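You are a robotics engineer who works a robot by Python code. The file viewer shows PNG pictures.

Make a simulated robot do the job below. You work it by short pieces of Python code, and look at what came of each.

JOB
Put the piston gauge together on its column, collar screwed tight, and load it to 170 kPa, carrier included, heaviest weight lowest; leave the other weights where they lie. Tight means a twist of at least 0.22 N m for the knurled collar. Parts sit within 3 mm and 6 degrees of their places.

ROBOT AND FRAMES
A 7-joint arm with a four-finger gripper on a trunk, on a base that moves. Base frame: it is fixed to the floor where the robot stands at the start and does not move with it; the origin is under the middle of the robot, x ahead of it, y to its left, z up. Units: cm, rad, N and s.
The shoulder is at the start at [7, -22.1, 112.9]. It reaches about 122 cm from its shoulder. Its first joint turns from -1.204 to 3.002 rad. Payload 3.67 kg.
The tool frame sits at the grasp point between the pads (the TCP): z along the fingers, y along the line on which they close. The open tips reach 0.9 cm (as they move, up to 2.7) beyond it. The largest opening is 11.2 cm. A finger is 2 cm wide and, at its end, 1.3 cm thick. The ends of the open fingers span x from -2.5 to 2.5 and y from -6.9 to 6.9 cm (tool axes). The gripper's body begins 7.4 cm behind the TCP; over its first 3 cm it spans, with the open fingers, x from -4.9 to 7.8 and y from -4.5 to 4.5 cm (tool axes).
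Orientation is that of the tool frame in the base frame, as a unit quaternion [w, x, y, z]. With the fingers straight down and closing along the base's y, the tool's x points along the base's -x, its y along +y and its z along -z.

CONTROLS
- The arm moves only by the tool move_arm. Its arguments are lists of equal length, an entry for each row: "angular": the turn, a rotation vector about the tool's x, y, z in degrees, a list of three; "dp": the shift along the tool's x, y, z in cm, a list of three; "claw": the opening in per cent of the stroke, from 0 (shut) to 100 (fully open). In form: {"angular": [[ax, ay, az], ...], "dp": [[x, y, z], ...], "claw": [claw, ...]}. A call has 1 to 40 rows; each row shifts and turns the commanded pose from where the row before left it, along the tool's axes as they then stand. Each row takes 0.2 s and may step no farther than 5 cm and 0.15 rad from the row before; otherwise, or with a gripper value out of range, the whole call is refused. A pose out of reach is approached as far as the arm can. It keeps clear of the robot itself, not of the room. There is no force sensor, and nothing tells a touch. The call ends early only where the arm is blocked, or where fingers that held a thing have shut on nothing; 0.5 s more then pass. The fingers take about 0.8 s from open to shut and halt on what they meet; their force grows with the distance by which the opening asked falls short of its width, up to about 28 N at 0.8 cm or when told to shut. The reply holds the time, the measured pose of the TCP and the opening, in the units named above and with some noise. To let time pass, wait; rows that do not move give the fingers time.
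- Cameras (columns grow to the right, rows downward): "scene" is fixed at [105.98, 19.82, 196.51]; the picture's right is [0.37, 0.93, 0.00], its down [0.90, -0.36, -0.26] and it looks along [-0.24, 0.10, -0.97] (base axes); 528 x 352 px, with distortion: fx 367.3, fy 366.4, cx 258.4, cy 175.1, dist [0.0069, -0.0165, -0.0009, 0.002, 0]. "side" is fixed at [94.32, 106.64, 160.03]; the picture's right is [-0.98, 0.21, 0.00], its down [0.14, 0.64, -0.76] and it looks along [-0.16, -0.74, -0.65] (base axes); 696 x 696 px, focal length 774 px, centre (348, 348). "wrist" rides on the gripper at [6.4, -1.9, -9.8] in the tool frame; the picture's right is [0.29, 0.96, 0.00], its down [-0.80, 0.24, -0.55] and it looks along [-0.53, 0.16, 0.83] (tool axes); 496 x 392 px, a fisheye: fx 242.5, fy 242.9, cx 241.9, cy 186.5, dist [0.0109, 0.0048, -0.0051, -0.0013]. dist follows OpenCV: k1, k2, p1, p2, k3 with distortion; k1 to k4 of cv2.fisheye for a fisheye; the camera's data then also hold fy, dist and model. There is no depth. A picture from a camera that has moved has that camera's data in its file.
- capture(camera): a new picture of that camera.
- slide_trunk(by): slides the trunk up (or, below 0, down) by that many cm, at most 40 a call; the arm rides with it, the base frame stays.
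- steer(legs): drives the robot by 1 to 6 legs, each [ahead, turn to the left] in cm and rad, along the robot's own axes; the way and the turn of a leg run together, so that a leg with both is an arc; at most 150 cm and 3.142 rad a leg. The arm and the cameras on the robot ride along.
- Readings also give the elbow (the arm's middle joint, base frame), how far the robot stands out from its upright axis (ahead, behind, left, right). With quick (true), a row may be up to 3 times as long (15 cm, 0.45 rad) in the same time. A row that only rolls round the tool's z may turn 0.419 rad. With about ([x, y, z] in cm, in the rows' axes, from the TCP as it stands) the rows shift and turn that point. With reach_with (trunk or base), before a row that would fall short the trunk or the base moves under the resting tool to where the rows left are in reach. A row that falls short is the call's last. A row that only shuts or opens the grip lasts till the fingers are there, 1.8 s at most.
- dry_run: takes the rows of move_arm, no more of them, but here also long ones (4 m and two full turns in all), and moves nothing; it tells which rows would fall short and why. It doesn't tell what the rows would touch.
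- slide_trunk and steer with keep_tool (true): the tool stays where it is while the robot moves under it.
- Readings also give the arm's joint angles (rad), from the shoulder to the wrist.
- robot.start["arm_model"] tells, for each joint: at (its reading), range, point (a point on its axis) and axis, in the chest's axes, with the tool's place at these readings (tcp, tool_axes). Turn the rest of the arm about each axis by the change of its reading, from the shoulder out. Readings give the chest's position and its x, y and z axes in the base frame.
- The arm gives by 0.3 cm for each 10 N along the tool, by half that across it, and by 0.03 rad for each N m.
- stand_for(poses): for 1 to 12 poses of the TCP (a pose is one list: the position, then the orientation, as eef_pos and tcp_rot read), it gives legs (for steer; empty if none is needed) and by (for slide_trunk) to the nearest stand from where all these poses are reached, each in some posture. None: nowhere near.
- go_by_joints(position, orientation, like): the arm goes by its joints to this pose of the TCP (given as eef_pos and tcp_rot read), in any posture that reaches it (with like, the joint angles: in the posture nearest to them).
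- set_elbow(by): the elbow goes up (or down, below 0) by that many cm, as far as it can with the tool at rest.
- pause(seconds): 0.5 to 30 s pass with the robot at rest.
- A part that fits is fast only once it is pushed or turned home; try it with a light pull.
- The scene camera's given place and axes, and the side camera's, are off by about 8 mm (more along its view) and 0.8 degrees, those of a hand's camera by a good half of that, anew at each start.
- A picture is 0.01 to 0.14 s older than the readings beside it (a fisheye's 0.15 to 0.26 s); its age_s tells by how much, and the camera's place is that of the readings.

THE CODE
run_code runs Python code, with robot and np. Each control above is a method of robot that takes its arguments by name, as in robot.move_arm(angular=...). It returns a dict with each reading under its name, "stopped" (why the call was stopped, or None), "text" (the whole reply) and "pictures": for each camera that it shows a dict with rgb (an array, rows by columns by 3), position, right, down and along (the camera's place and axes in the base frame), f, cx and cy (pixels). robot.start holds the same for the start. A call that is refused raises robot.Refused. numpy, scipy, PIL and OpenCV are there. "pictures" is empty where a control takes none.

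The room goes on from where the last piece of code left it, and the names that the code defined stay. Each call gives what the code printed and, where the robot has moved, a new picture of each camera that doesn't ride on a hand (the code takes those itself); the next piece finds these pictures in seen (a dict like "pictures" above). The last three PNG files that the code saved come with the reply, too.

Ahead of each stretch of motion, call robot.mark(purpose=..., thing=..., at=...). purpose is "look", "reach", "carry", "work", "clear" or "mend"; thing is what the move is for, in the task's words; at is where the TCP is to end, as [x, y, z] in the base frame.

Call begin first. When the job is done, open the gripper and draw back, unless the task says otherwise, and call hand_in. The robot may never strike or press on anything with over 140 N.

Request:
begin()

```text
The code runs in /workdir/runs/start0.
time: 0.0
eef_pos: [63.6, -3.29, 123.18]
tcp_rot: [0.0, 0.0, 1.0, 0.0]
width: 11.19
joint angles: [2.906, 0.014, 0.391, 1.803, -0.113, -1.127, 0.428]
elbow: [22.5, -21.25, 162.75]
trunk travel left (down, up): [-57.7, 26.3]
robot x, y, heading: [0.2, -0.26, 0.001]
stands out: [69.8, 28.0, 30.0, 30.0]
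chest position: [-0.03, 0.01, 112.88]
chest axes: [[1.0, 0.0, -0.0001], [0.0, 1.0, 0.0002], [0.0001, -0.0002, 1.0]]
at 0 s; pictures: scene, side
```

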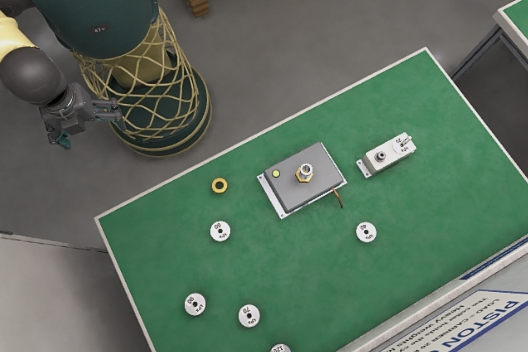

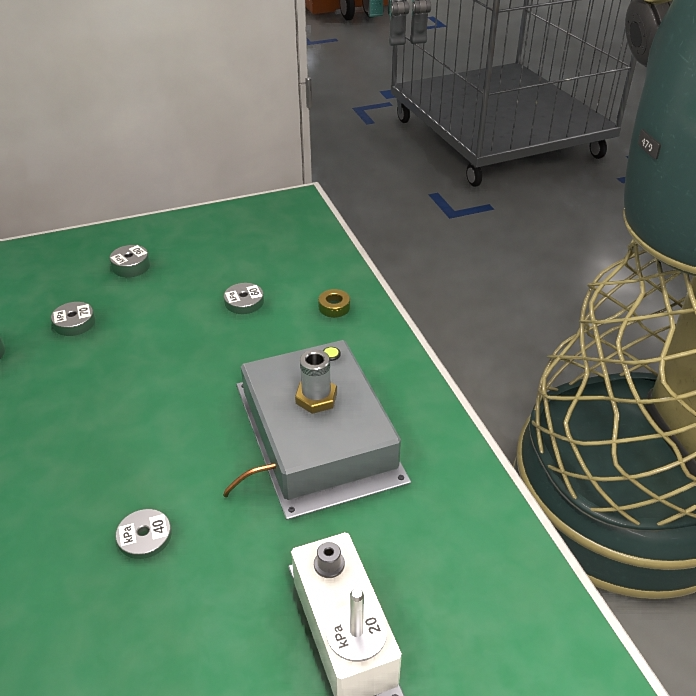

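```python
from PIL import Image
import cv2, os
print(robot.start.keys())
for k,v in robot.start.items():
    if k not in('pictures',): print(k, v)
P={}
for c in ['scene','side','wrist']:
    r=robot.capture(camera=c)
    P[c]=r['pictures'][c]
    print(c,{k:v for k,v in P[c].items() if k!='rgb'})
    Image.fromarray(P[c]['rgb']).save(f'{c}0.png')
Image.fromarray(P['scene']['rgb']).resize((528*3,352*3),Image.LANCZOS).save('a.png')
print(os.getcwd())
```

```text
dict_keys(['stopped', 'text', 'time', 'eef_pos', 'tcp_rot', 'width', 'joint angles', 'elbow', 'trunk travel left (down, up)', 'robot x, y, heading', 'stands out', 'chest position', 'chest axes', 'pictures', 'arm_model'])
stopped None
text time: 0.0
eef_pos: [63.6, -3.29, 123.18]
tcp_rot: [0.0, 0.0, 1.0, 0.0]
width: 11.19
joint angles: [2.906, 0.014, 0.391, 1.803, -0.113, -1.127, 0.428]
elbow: [22.5, -21.25, 162.75]
trunk travel left (down, up): [-57.7, 26.3]
robot x, y, heading: [0.2, -0.26, 0.001]
stands out: [69.8, 28.0, 30.0, 30.0]
chest position: [-0.03, 0.01, 112.88]
chest axes: [[1.0, 0.0, -0.0001], [0.0, 1.0, 0.0002], [0.0001, -0.0002, 1.0]]
time 0.0
eef_pos [63.6, -3.29, 123.18]
tcp_rot [0.0, 0.0, 1.0, 0.0]
width 11.19
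joint angles [2.906, 0.014, 0.391, 1.803, -0.113, -1.127, 0.428]
elbow [22.5, -21.25, 162.75]
trunk travel left (down, up) [-57.7, 26.3]
robot x, y, heading [0.2, -0.26, 0.001]
stands out [69.8, 28.0, 30.0, 30.0]
chest position [-0.03, 0.01, 112.88]
chest axes [[1.0, 0.0, -0.0001], [0.0, 1.0, 0.0002], [0.0001, -0.0002, 1.0]]
arm_model {'at': [2.90545, 0.01449, 0.3913, 1.8024, -0.11345, -1.12801, 0.42743], 'range': [[-1.15192, 2.96706], [-0.40143, 2.56563], [-2.56563, 2.56563], [0.03491, 2.51327], [-2.86234, 2.86234], [-2.00713, 2.00713], [-3.00197, 3.00197]], 'point': [[6.98, -13.59, 0.01], [6.98, -22.12, 0.01], [10.63, -22.35, 15.18], [22.43, -21.48, 49.8], [36.65, -15.46, 46.5], [63.49, -3.24, 32.52], [63.49, -3.24, 27.02]], 'axis': [[0.0, -1.0, 0.0002], [0.9723, 0.0, -0.2338], [0.2338, -0.0144, 0.9722], [-0.3677, 0.9243, 0.1021], [0.8224, 0.3744, -0.4284], [0.4145, -0.9101, 0.0002], [0.0002, -0.0002, -1.0]], 'slides': [False, False, False, False, False, False, False], 'tcp': [63.5, -3.24, 10.37], 'tool_axes': [[-1.0, 0.0, -0.0002], [0.0, 1.0, -0.0002], [0.0002, -0.0002, -1.0]]}
scene {'position': array([105.98,  19.82, 196.51]), 'right': array([0.3681, 0.9298, 0.    ]), 'down': array([ 0.8975, -0.3554, -0.2613]), 'along': array([-0.2429,  0.0962, -0.9653]), 'f': 367.3, 'cx': 258.4, 'cy': 175.1, 'fy': 366.4, 'dist': array([ 0.0069, -0.0165, -0.0009,  0.002 ,  0.    ]), 'model': 'radial', 'age_s': 0.096}
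side {'position': array([ 94.32, 106.64, 160.03]), 'right': array([-0.9772,  0.2121,  0.    ]), 'down': array([ 0.1379,  0.6354, -0.7598]), 'along': array([-0.1612, -0.7425, -0.6502]), 'f': 774.1, 'cx': 348.0, 'cy': 348.0, 'age_s': 0.032}
wrist {'position': array([ 57.23,  -5.09, 133.04]), 'right': array([-2.871e-01,  9.579e-01,  2.000e-04]), 'down': array([0.7975, 0.2389, 0.5539]), 'along': array([ 0.5306,  0.1592, -0.8326]), 'f': 242.5, 'cx': 241.9, 'cy': 186.5, 'fy': 242.9, 'dist': array([ 0.0109,  0.0048, -0.0051, -0.0013]), 'model': 'fisheye', 'age_s': 0.162}
/workdir/runs/start0
at 0 s; pictures: side0.png, wrist0.png, a.png
```

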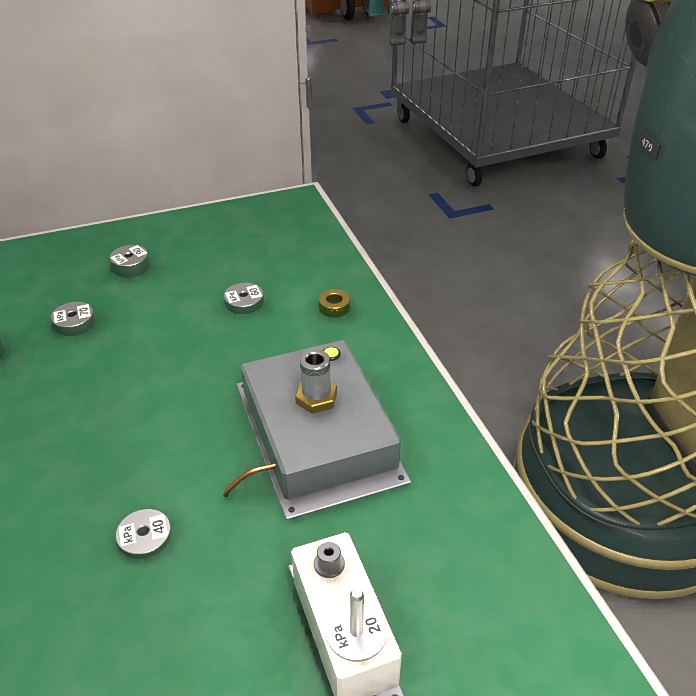

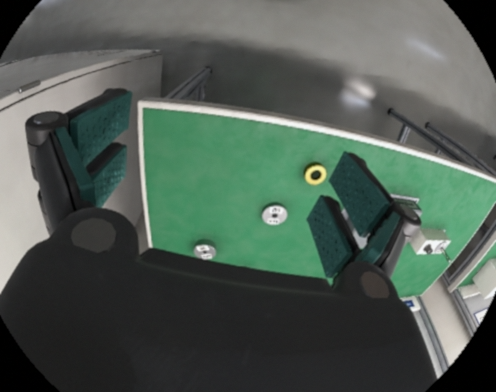

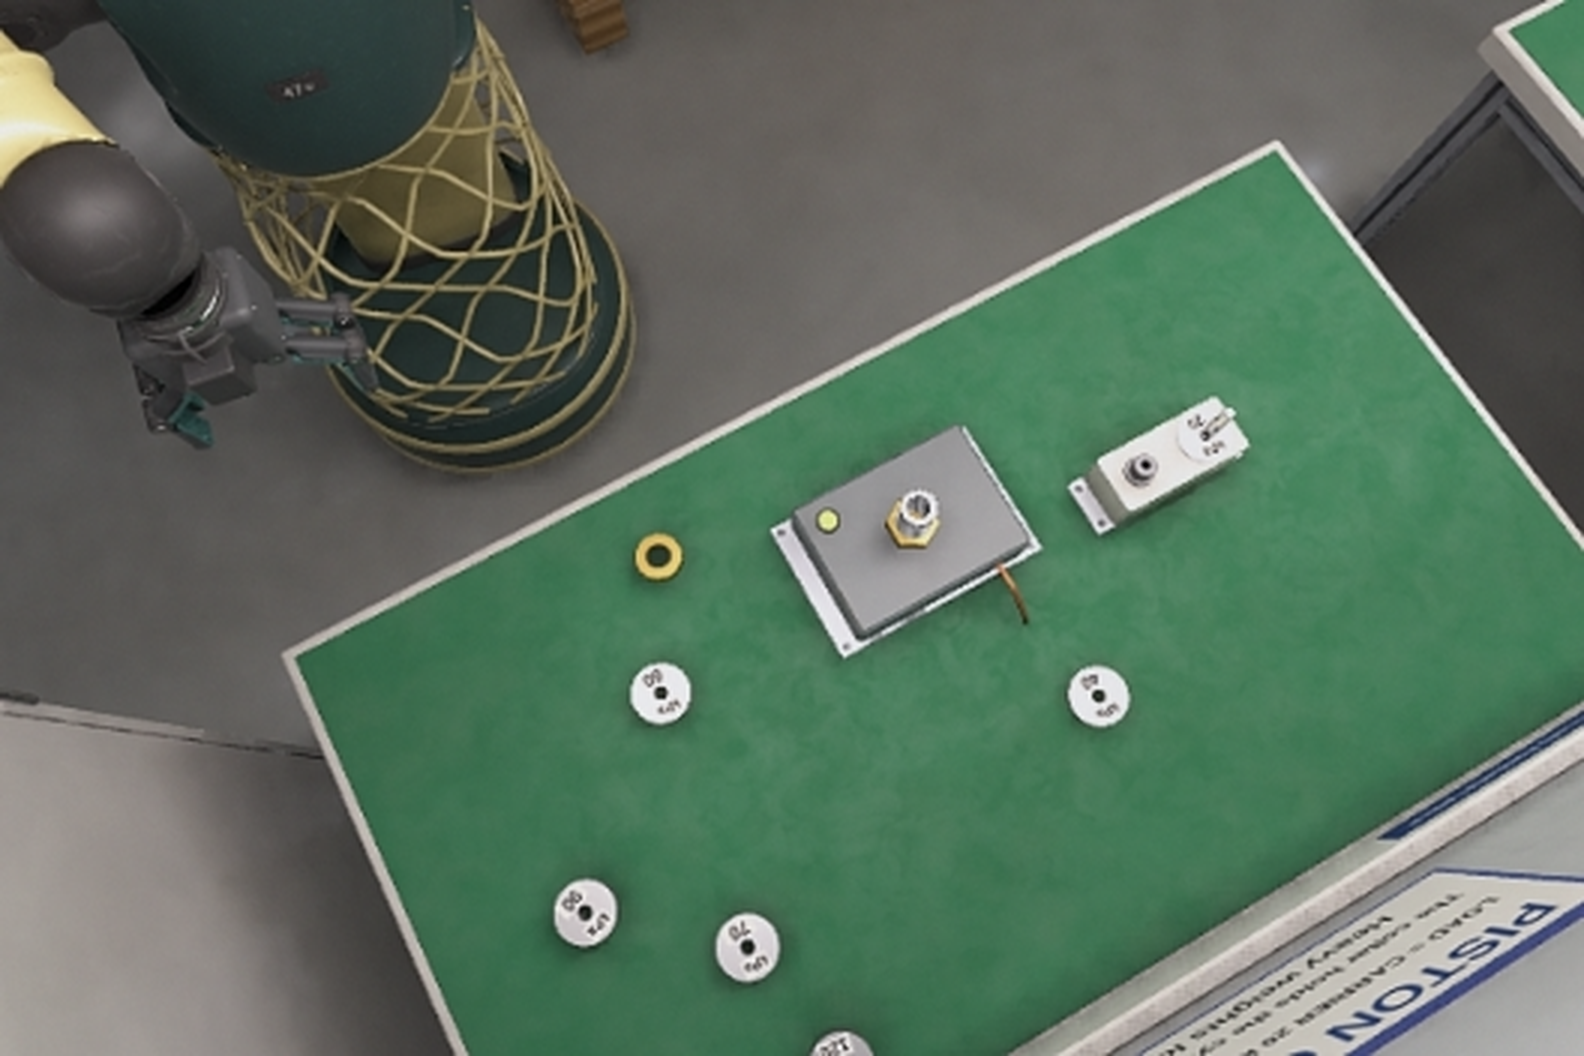

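```python
def avg(cam,n=8):
    ims=[];p=None
    for i in range(n):
        p=robot.capture(camera=cam)['pictures'][cam]
        ims.append(p['rgb'].astype(float))
    p=dict(p); p['rgb']=np.clip(np.mean(ims,0),0,255).astype(np.uint8); p['f64']=np.mean(ims,0)
    return p
def crop(p,x0,y0,x1,y1,s,name=None,grid=10):
    im=Image.fromarray(p['rgb'] if isinstance(p,dict) else p).crop((x0,y0,x1,y1)).resize((int((x1-x0)*s),int((y1-y0)*s)),Image.BICUBIC)
    a=np.array(im).copy()
    if grid:
        for x in range((x0//grid+1)*grid,x1,grid):
            X=int((x-x0+0.5)*s); cv2.line(a,(X,0),(X,8),(255,255,0),1); cv2.putText(a,str(x),(X-12,20),0,0.35,(255,255,0),1)
        for y in range((y0//grid+1)*grid,y1,grid):
            Y=int((y-y0+0.5)*s); cv2.line(a,(0,Y),(8,Y),(255,255,0),1); cv2.putText(a,str(y),(10,Y+4),0,0.35,(255,255,0),1)
    if name: Image.fromarray(a).save(name)
    return a
S0=avg('scene',12); D0=avg('side',12); W0=avg('wrist',12)
crop(D0,270,330,370,430,10,'a.png')
crop(D0,280,520,420,696,6,'b.png')
crop(D0,40,230,370,350,4,'c.png',20)
```

```text
at 0 s; pictures: a.png, b.png, c.png
```

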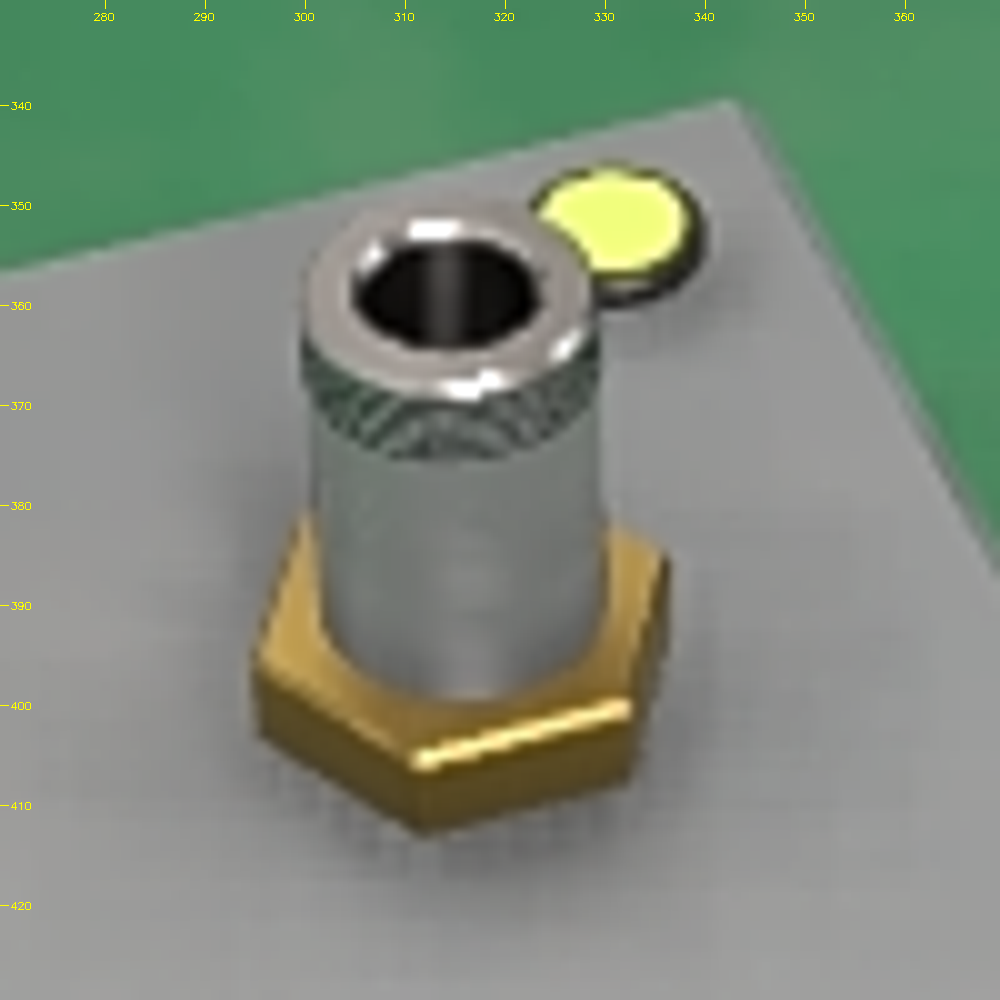

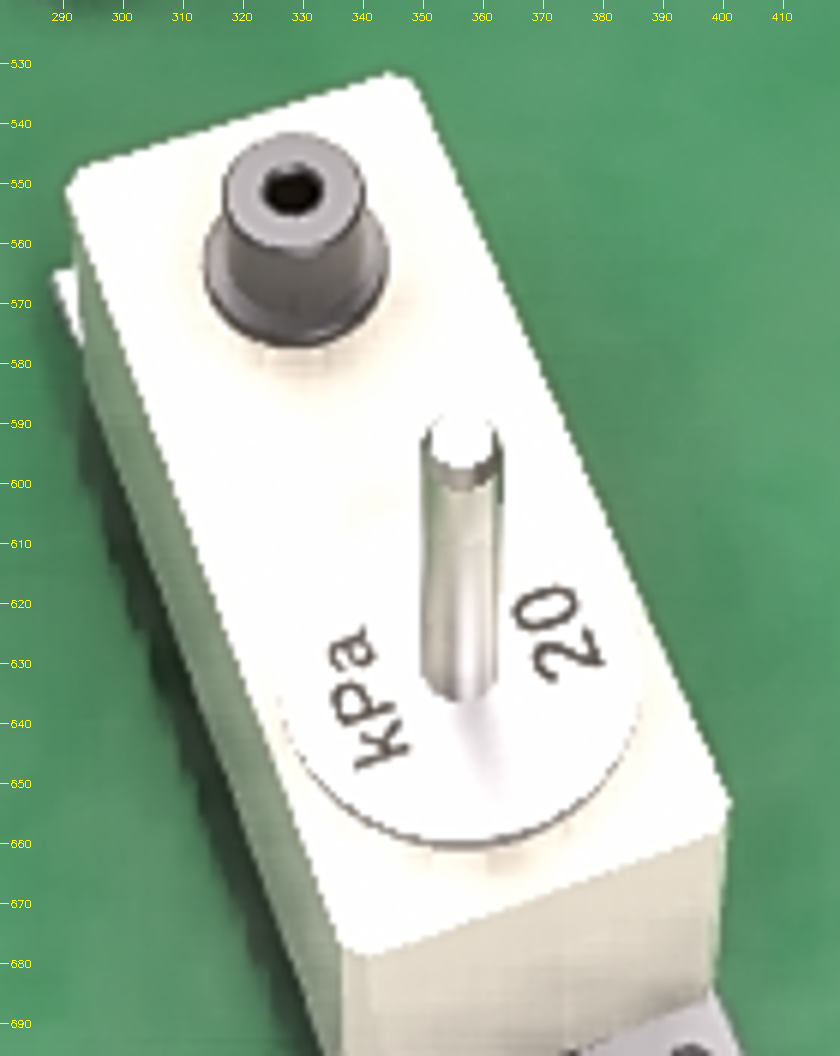

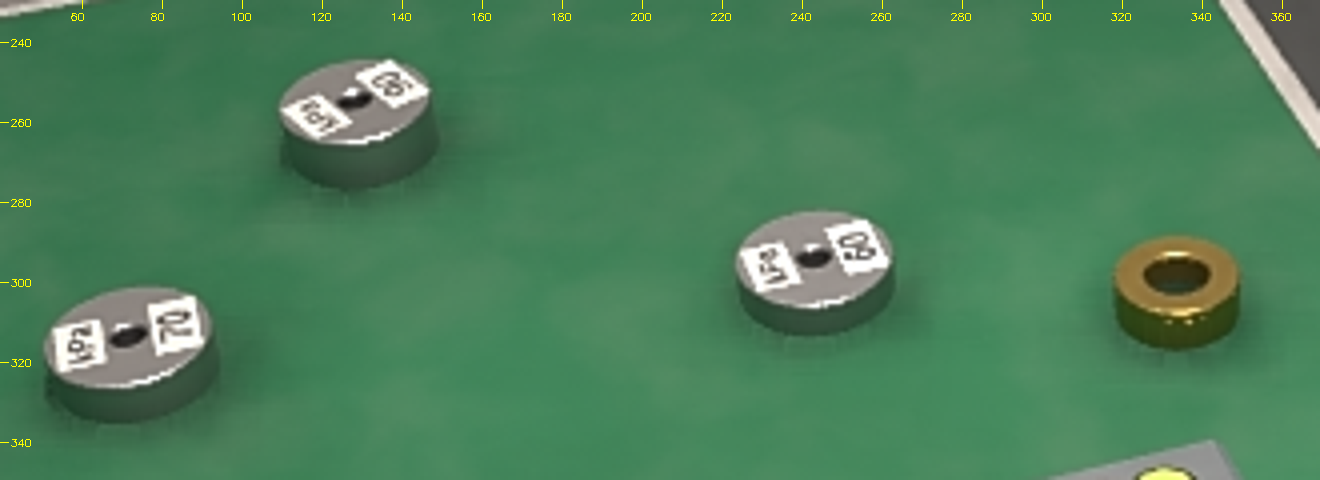

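```python
crop(S0,250,120,430,230,7,'a.png')
crop(S0,170,165,300,352,6,'b.png')
a=crop(S0,350,250,528,352,7,None,0)
Image.fromarray(a).rotate(180-26,expand=True,resample=Image.BICUBIC).save('c.png')
```

```text
at 0 s; pictures: a.png, b.png, c.png
```

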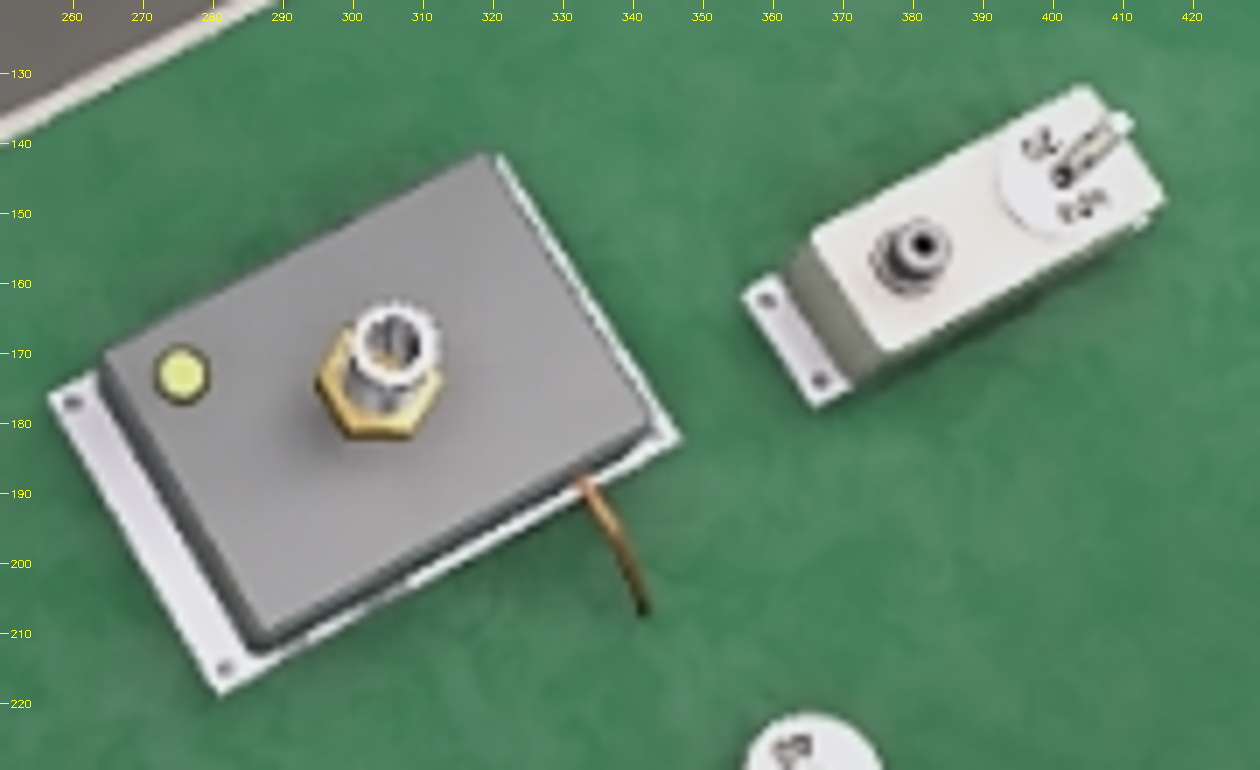

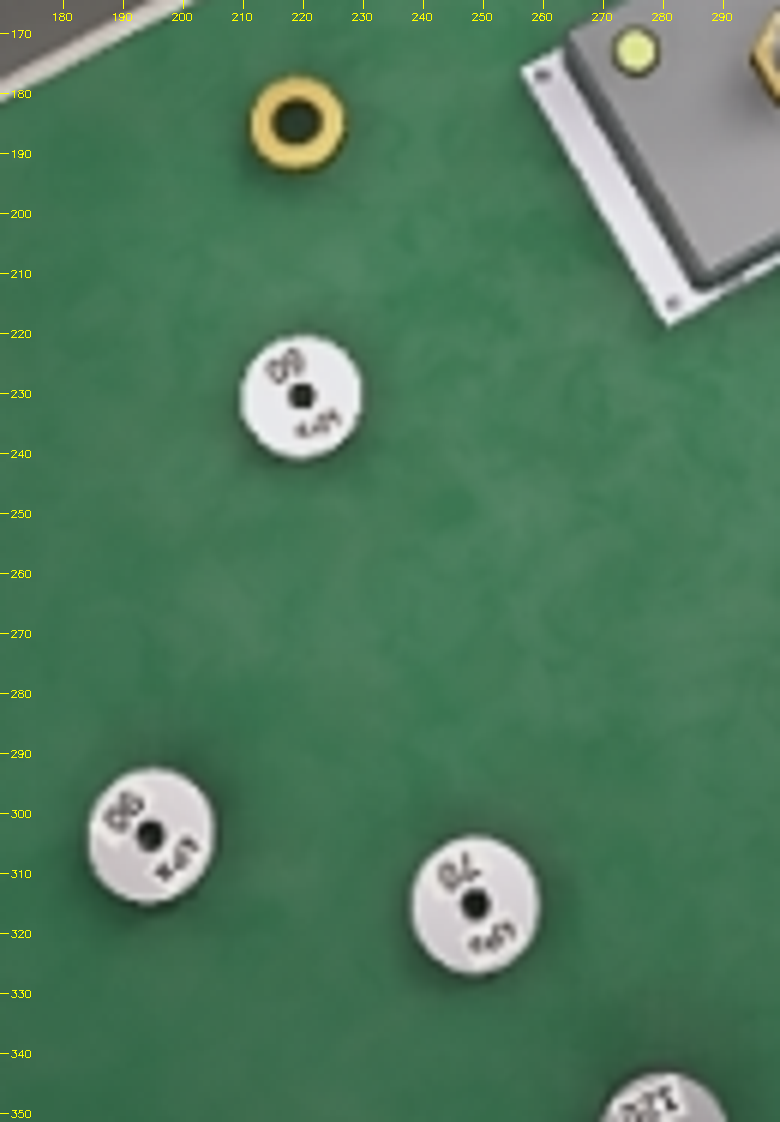

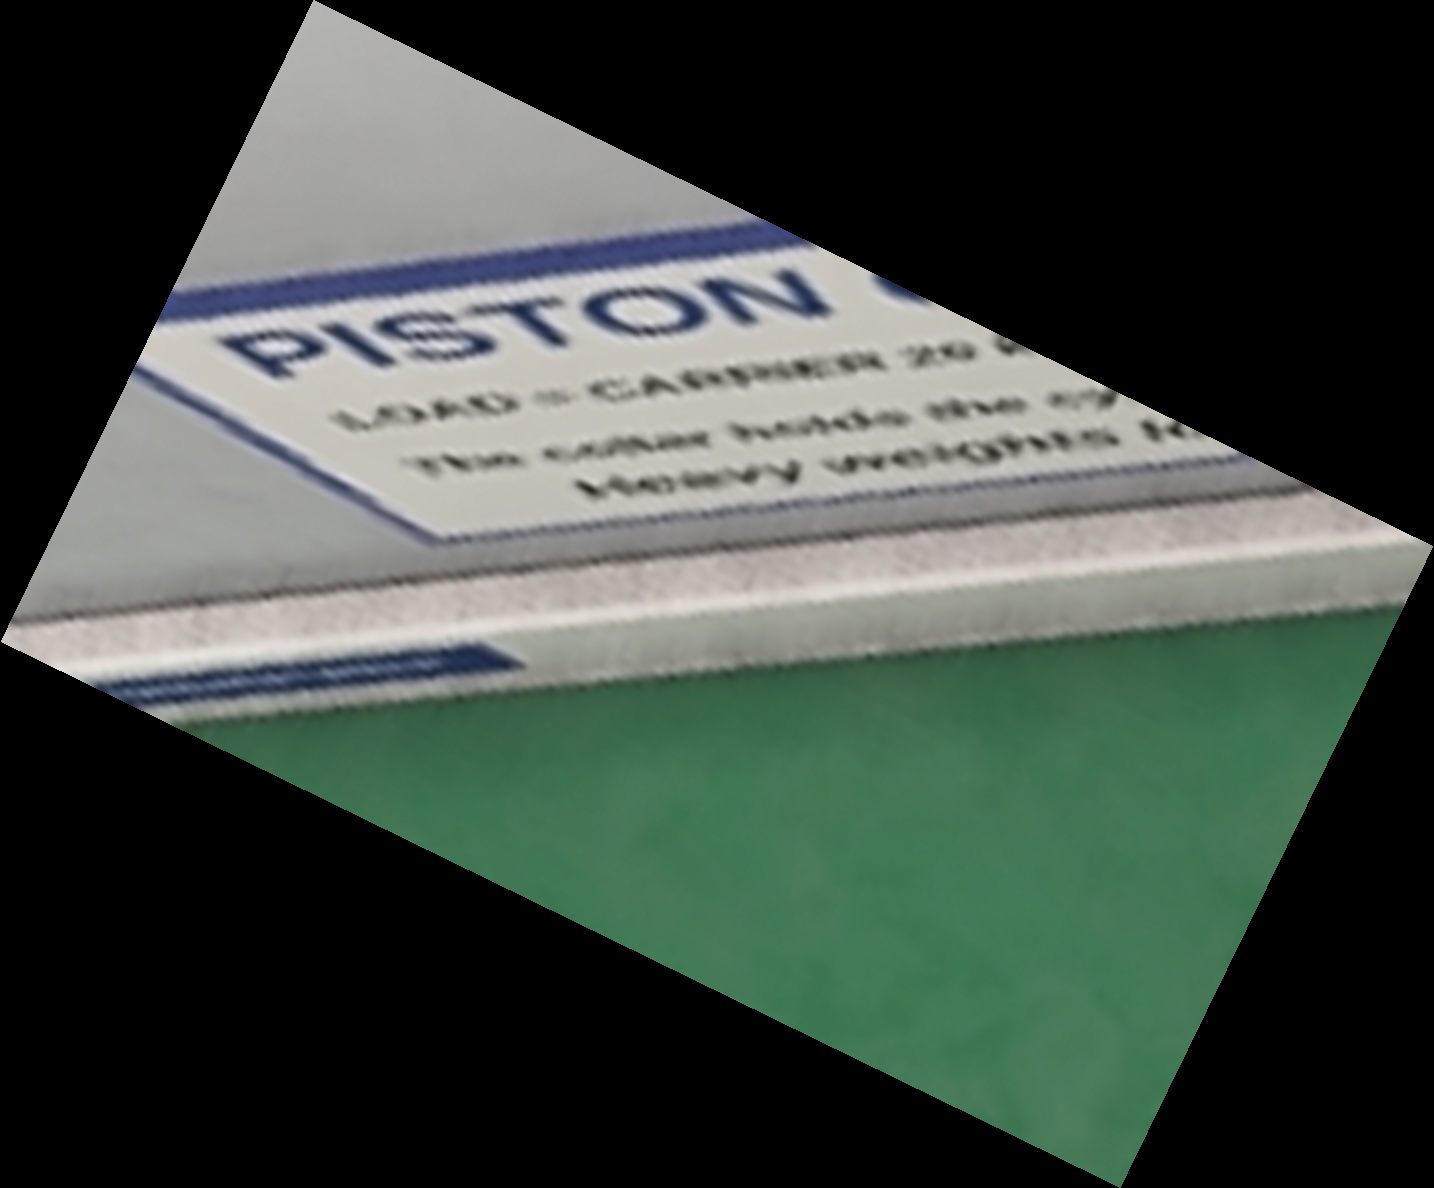

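```python
from scipy.spatial.transform import Rotation as Rot
from scipy.optimize import least_squares
np.set_printoptions(precision=3,suppress=True,linewidth=160)
def camR(p): 
    R=np.array([p['right'],p['down'],p['along']],float)
    u,s,vt=np.linalg.svd(R); return u@vt
def proj_c(p,Xc):
    Xc=np.atleast_2d(Xc); m=p.get('model'); fx=p['f']; fy=p.get('fy',fx)
    if m=='fisheye':
        r=np.hypot(Xc[:,0],Xc[:,1]); th=np.arctan2(r,Xc[:,2]); k=p['dist']
        td=th*(1+k[0]*th**2+k[1]*th**4+k[2]*th**6+k[3]*th**8); s=td/np.maximum(r,1e-12)
        x=Xc[:,0]*s;y=Xc[:,1]*s
    else:
        x=Xc[:,0]/Xc[:,2];y=Xc[:,1]/Xc[:,2]
        if m=='radial':
            k1,k2,p1,p2,k3=p['dist'];r2=x*x+y*y;g=1+k1*r2+k2*r2**2+k3*r2**3
            x,y=x*g+2*p1*x*y+p2*(r2+2*x*x),y*g+p1*(r2+2*y*y)+2*p2*x*y
    return np.c_[fx*x+p['cx'],fy*y+p['cy']]
def proj(p,X): return proj_c(p,(np.atleast_2d(X)-p['position'])@camR(p).T)
def ray_c(p,uv):
    K=np.array([[p['f'],0,p['cx']],[0,p.get('fy',p['f']),p['cy']],[0,0,1.]]); pts=np.array(uv,float).reshape(-1,1,2)
    m=p.get('model')
    if m=='fisheye': n=cv2.fisheye.undistortPoints(pts,K,np.array(p['dist'],float))
    elif m=='radial': n=cv2.undistortPoints(pts,K,np.array(p['dist'],float))
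    else: n=cv2.undistortPoints(pts,K,None)
    n=n.reshape(-1,2); d=np.c_[n,np.ones(len(n))]; return d/np.linalg.norm(d,axis=1)[:,None]
def ray(p,uv): return ray_c(p,uv)@camR(p)
def tri(obs):
    A=np.zeros((3,3));b=np.zeros(3)
    for p,uv in obs:
        d=ray(p,uv)[0];M=np.eye(3)-np.outer(d,d);A+=M;b+=M@p['position']
    X=np.linalg.solve(A,b)
    return X,[np.round(proj(p,X)[0]-uv,1) for p,uv in obs]
def onz(p,uv,z):
    d=ray(p,uv); return p['position']+d*((z-p['position'][2])/d[:,2])[:,None]
side_uv=dict(col=(314.2,358.8),lamp=(330.8,351.5),cyl=(328.3,551.0),stemtop=(356.5,592.8),stembase=(356,632),w90=(128,254.5),w70=(71.5,313.2),w60=(243,293.7),collar=(333.5,298))
scene_uv=dict(col=(305.8,168.5),lamp=(275.5,173.1),cyl=(381.5,154.5),stemtop=(409.5,137.2),stembase=(401.5,144.5),w90=(194.5,303.7),w70=(248.7,315.2),w60=(219.8,230.5),collar=(219,184.8))
for k in side_uv: print(k,*tri([(S0,scene_uv[k]),(D0,side_uv[k])]))
crop(W0,120,80,496,320,4,'a.png',20)
crop(D0,100,330,430,570,4,'b.png',20)
crop(S0,20,60,150,170,8,'c.png')
```

```text
col [ 84.645  41.686 102.129] [array([-0.8, -1.8]), array([-4.5,  1.5])]
lamp [81.44  34.495 96.53 ] [array([-0.8, -1.9]), array([-4.5,  1.5])]
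cyl [87.645 64.156 97.795] [array([-1. , -2.1]), array([-6.7,  2.2])]
stemtop [ 86.681  71.614 102.016] [array([-1.1, -2.3]), array([-8.1,  2.7])]
stembase [86.677 71.735 95.931] [array([-1. , -2.1]), array([-7.3,  2.5])]
w90 [106.547   1.106  93.004] [array([-0.4, -0.8]), array([-1.6,  0.3])]
w70 [114.584  13.457  92.232] [array([-0.5, -0.9]), array([-2. ,  0.3])]
w60 [90.4   14.039 92.197] [array([-0.6, -1.4]), array([-2.9,  0.8])]
collar [77.802 18.42  92.558] [array([-0.6, -1.6]), array([-3.3,  1.2])]
at 0 s; pictures: a.png, b.png, c.png
```

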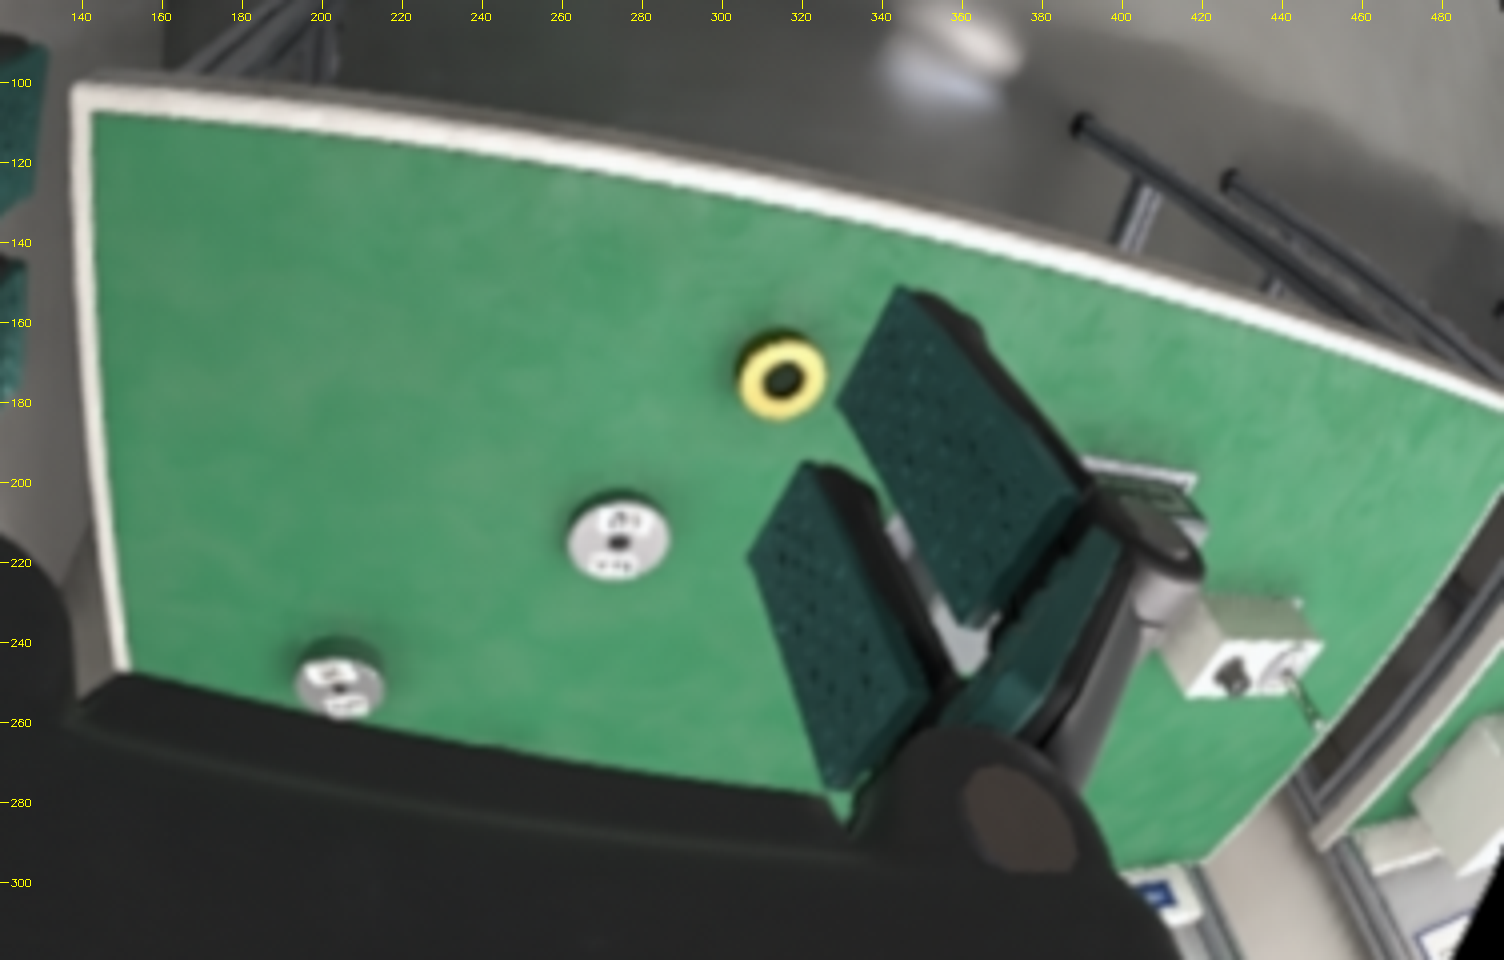

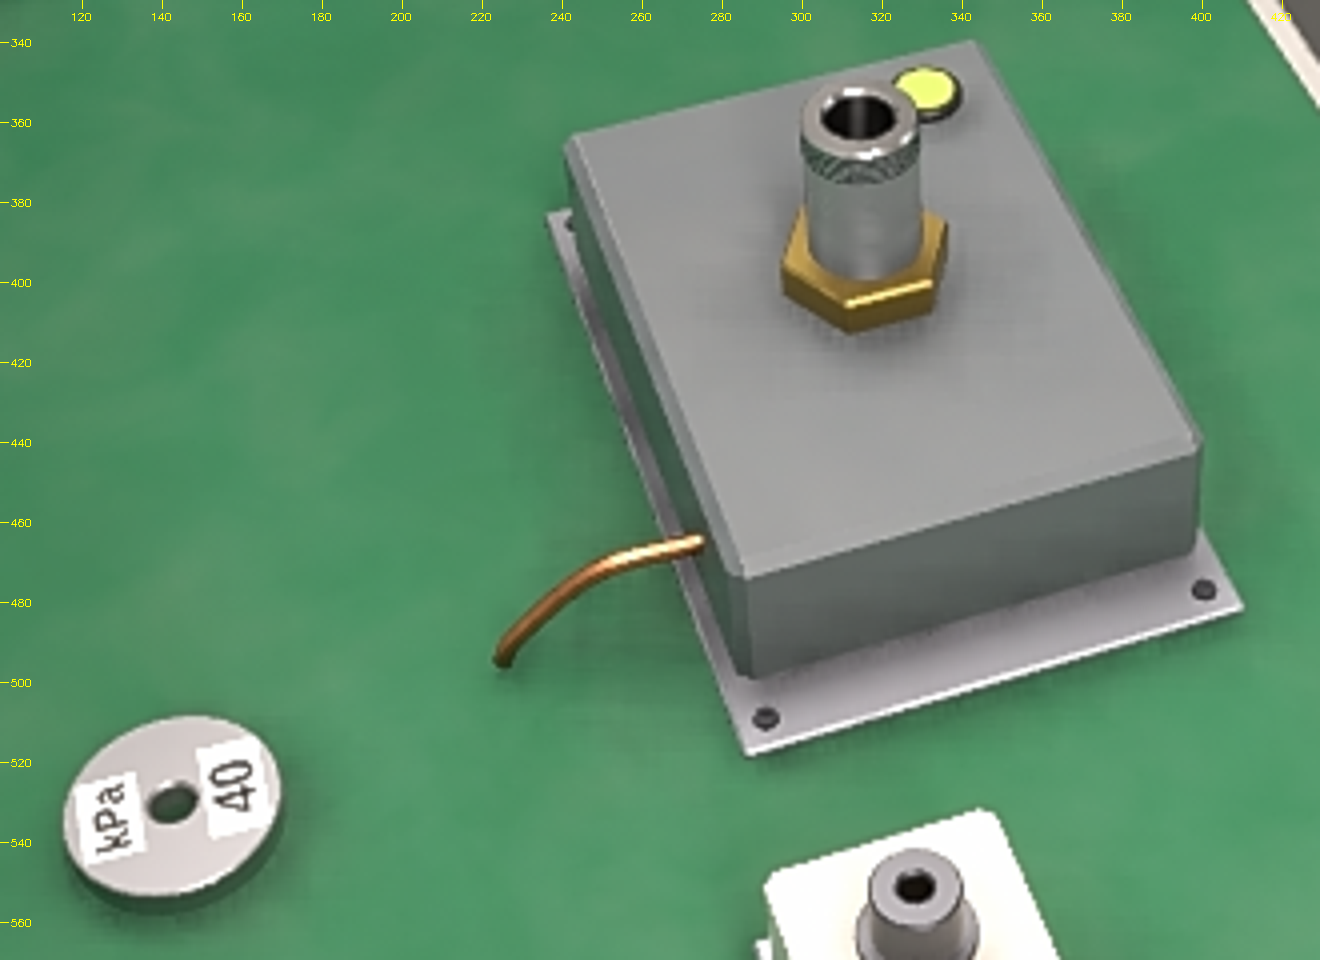

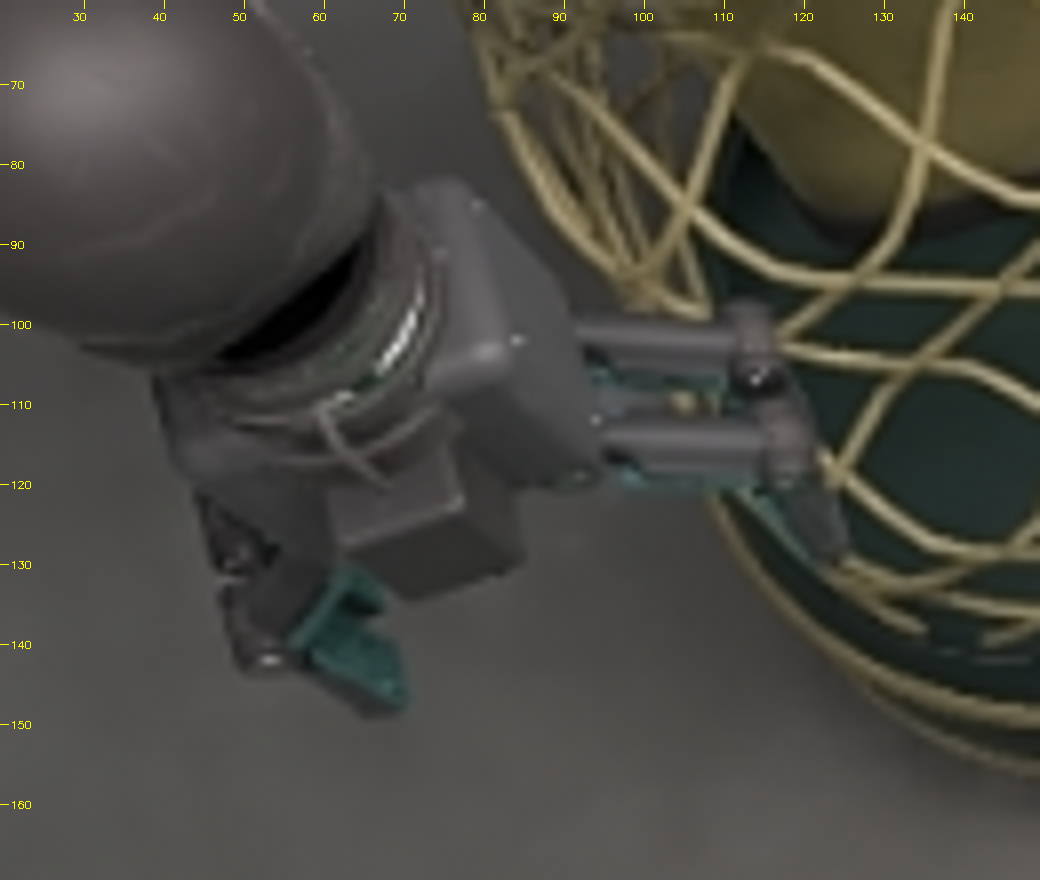

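```python
def c2(x,y,x0,y0,s): return (x/s+x0-.5,y/s+y0-.5)
side_uv.update(w40=c2(172,802,100,330,4),sA=c2(766,718,100,330,4),sB=c2(1204,590,100,330,4),pA=c2(747,756,100,330,4),pC=c2(546,215,100,330,4),pipe=c2(503,661,100,330,4))
scene_uv.update(pA=c2(682,437,250,120,7),pC=c2(220,696,250,120,7),pipe=c2(643,610,250,120,7))
crop(S0,345,215,390,250,12,'a.png',5)
crop(S0,80,200,125,240,12,'b.png',5)
crop(D0,290,165,345,210,12,'c.png',5)
```

```text
at 0 s; pictures: a.png, b.png, c.png
```

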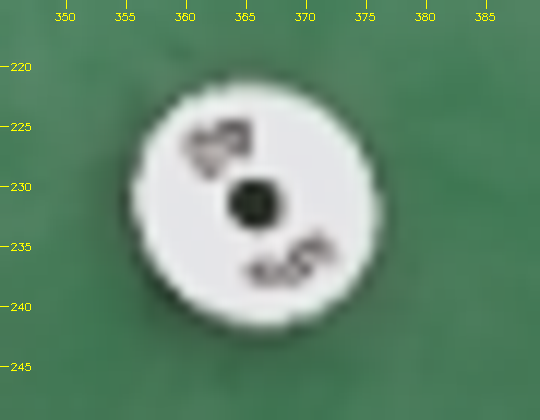

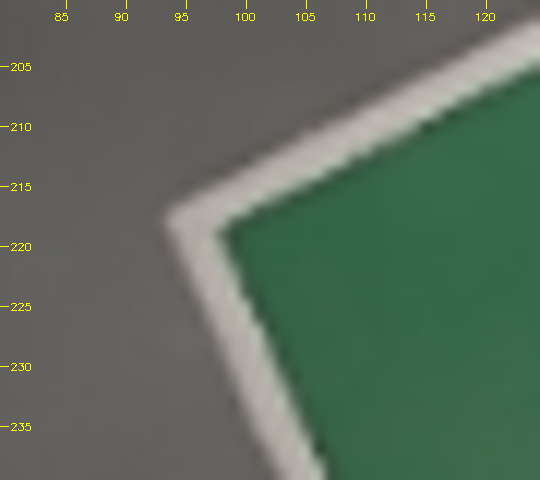

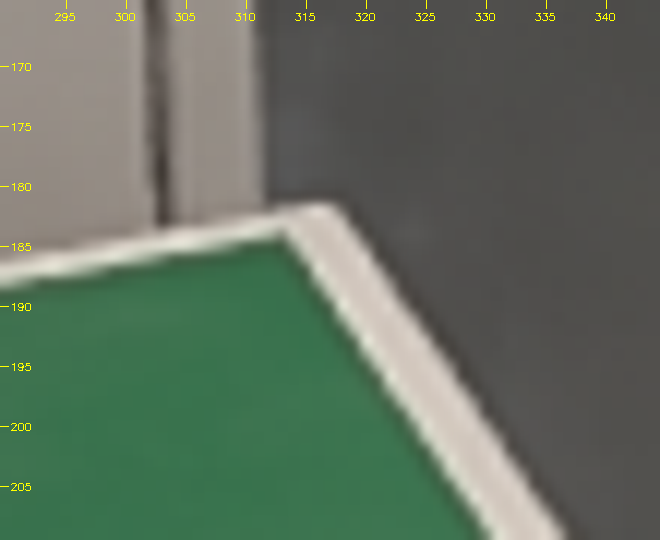

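```python
scene_uv.update(w40=c2(256,204,345,215,12),tc=c2(215,232,80,200,12))
side_uv.update(tc=c2(282,234,290,165,12))
w0_uv=dict(collar=c2(782,379,120,80,4),w60=c2(619,541,120,80,4),w90=c2(340,688,120,80,4),tc=c2(92,110,120,80,4),stemtop=c2(1320,727,120,80,4))
def q2R(q): return Rot.from_quat([q[1],q[2],q[3],q[0]]).as_matrix()
def R2q(R):
    q=Rot.from_matrix(R).as_quat(); return [q[3],q[0],q[1],q[2]]
rs=[robot.capture(camera='wrist') for i in range(20)]
print(rs[0].keys())
print(np.array([r['pictures']['wrist']['position'] for r in rs]).std(0))
print([ (r.get('eef_pos'),r.get('tcp_rot')) for r in rs[:5]])
print(rs[0]['text'])
def adj(p,d):
    q=dict(p); R=camR(p); R2=Rot.from_rotvec(d[3:6]).as_matrix().T@R
    q['position']=np.array(p['position'])+d[:3]@R; q['right'],q['down'],q['along']=R2
    return q
OBS=[('scene',S0,scene_uv),('side',D0,side_uv),('wrist',W0,w0_uv)]
def ba(OBS,extra=None):
    names=sorted({k for _,_,o in OBS for k in o}); names=[k for k in names if sum(k in o for _,_,o in OBS)>1]
    X0=np.array([tri([(p,o[k]) for _,p,o in OBS if k in o])[0] for k in names])
    ci={'scene':0,'side':1,'wrist':2}
    sg=np.array([[.5,.5,.8]+[.008]*3]*2+[[.3,.3,.4]+[.005]*3]).ravel()
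    def f(x):
        X=dict(zip(names,x[18:].reshape(-1,3))); r=[x[:18]/sg]
        for c,p,o in OBS:
            ks=[k for k in o if k in X]; q=adj(p,x[6*ci[c]:6*ci[c]+6])
            r.append(((proj(q,np.array([X[k] for k in ks]))-np.array([o[k] for k in ks]))/0.35).ravel())
        if extra: r.append(extra(X))
        return np.concatenate(r)
    s=least_squares(f,np.r_[np.zeros(18),X0.ravel()],loss='soft_l1',f_scale=2)
    sd=np.sqrt(np.diag(np.linalg.inv(s.jac.T@s.jac)))
    return s.x[:18].reshape(3,6),dict(zip(names,s.x[18:].reshape(-1,3))),s,sd
ex=lambda X: np.r_[(X['pA'][2]-X['pC'][2])/.1,(X['pA'][2]-X['tc'][2]-.2)/.2,(X['stemtop'][:2]-X['stembase'][:2])/.1]
dC,X,s,sd=ba(OBS,ex)
print(dC,s.cost); 
for i,k in enumerate(X): print(k,X[k],sd[18+3*i:21+3*i])
Sc=adj(S0,dC[0]);Dc=adj(D0,dC[1])
print(onz(Sc,[(93,217),(426,47),(528,190),(480,290)],X['tc'][2]))
```

```text
dict_keys(['stopped', 'text', 'taken', 'pictures'])
[0. 0. 0.]
[(None, None), (None, None), (None, None), (None, None), (None, None)]
taken
[[-0.376 -0.193 -0.679  0.002 -0.009 -0.006]
 [-0.141  0.361  0.525 -0.004  0.002  0.003]
 [ 0.075  0.066  0.001  0.     0.003  0.001]] 4.980765682983672
col [ 84.003  41.018 100.728] [0.329 0.352 0.422]
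collar [76.967 17.094 90.597] [0.337 0.317 0.461]
cyl [87.004 63.801 96.538] [0.361 0.44  0.456]
lamp [80.681 33.632 94.921] [0.334 0.344 0.453]
pA [89.829 53.573 89.069] [0.374 0.398 0.484]
pC [92.933 30.642 89.112] [0.37  0.353 0.481]
pipe [96.112 48.809 89.067] [0.386 0.397 0.483]
stembase [86.021 71.425 94.632] [0.373 0.473 0.48 ]
stemtop [ 86.009  71.358 100.905] [0.361 0.468 0.441]
tc [ 73.208 -20.198  88.845] [0.364 0.43  0.526]
w40 [105.336  52.186  89.682] [0.417 0.413 0.48 ]
w60 [89.843 12.773 90.32 ] [0.361 0.325 0.471]
w70 [114.467  12.397  90.531] [0.445 0.355 0.502]
w90 [106.357  -0.36   91.089] [0.419 0.358 0.495]
[[ 72.202 -21.3    88.845]
 [ 56.691  97.809  88.845]
 [111.644 102.987  88.845]
 [131.66   75.051  88.845]]
at 0 s; pictures: none, as the robot has not moved
```

```python
def circ(c,r,n=72,axis=None):
    t=np.linspace(0,2*np.pi,n,endpoint=False); P=np.c_[r*np.cos(t),r*np.sin(t),0*t]
    if axis is not None: P=P@axis.T
    return P+np.array(c)
def over(p,curves,box,s,name=None,grid=10,gamma=1):
    x0,y0,x1,y1=box
    im=p['rgb'] if gamma==1 else (255*(p['rgb']/255.)**gamma).astype(np.uint8)
    a=crop(im,x0,y0,x1,y1,s,None,grid)
    cols=[(255,0,0),(0,90,255),(255,0,255),(255,140,0),(0,255,255),(0,255,0)]
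    for i,C in enumerate(curves):
        uv=(proj(p,C)-[x0,y0]+.5)*s
        for u in uv:
            if np.all(np.abs(u)<1e4): cv2.circle(a,(int(u[0]),int(u[1])),1,cols[i%6],-1)
    if name: Image.fromarray(a).save(name)
    return a
Z=np.array([0,0,1.])
over(Dc,[circ(X['col'],1.7),circ(X['col'],1.05),circ(X['col']-Z*1,1.7),circ(X['col']-Z*4.8,1.65)],(280,335,350,420),10,'a.png')
over(Dc,[circ(X['cyl'],1.15),circ(X['cyl'],.48),circ(X['cyl']-Z*2,1.5),circ(X['cyl']-Z*2.3,1.5),circ(X['stembase'],2.8),circ(X['stembase'],.6),circ(X['stemtop'],.45),circ(X['stemtop']-.4*Z,.6)],(300,530,400,680),7,'b.png',gamma=2)
a=over(Dc,[circ(X['collar'],2.3),circ(X['collar'],1.22),circ(X['collar']-1.75*Z,2.3),circ(X['w60'],3),circ(X['w60'],.7),circ(X['w60']-1.5*Z,3)],(215,270,360,330),9,'c.png')
```

```text
at 0 s; pictures: a.png, b.png, c.png
```

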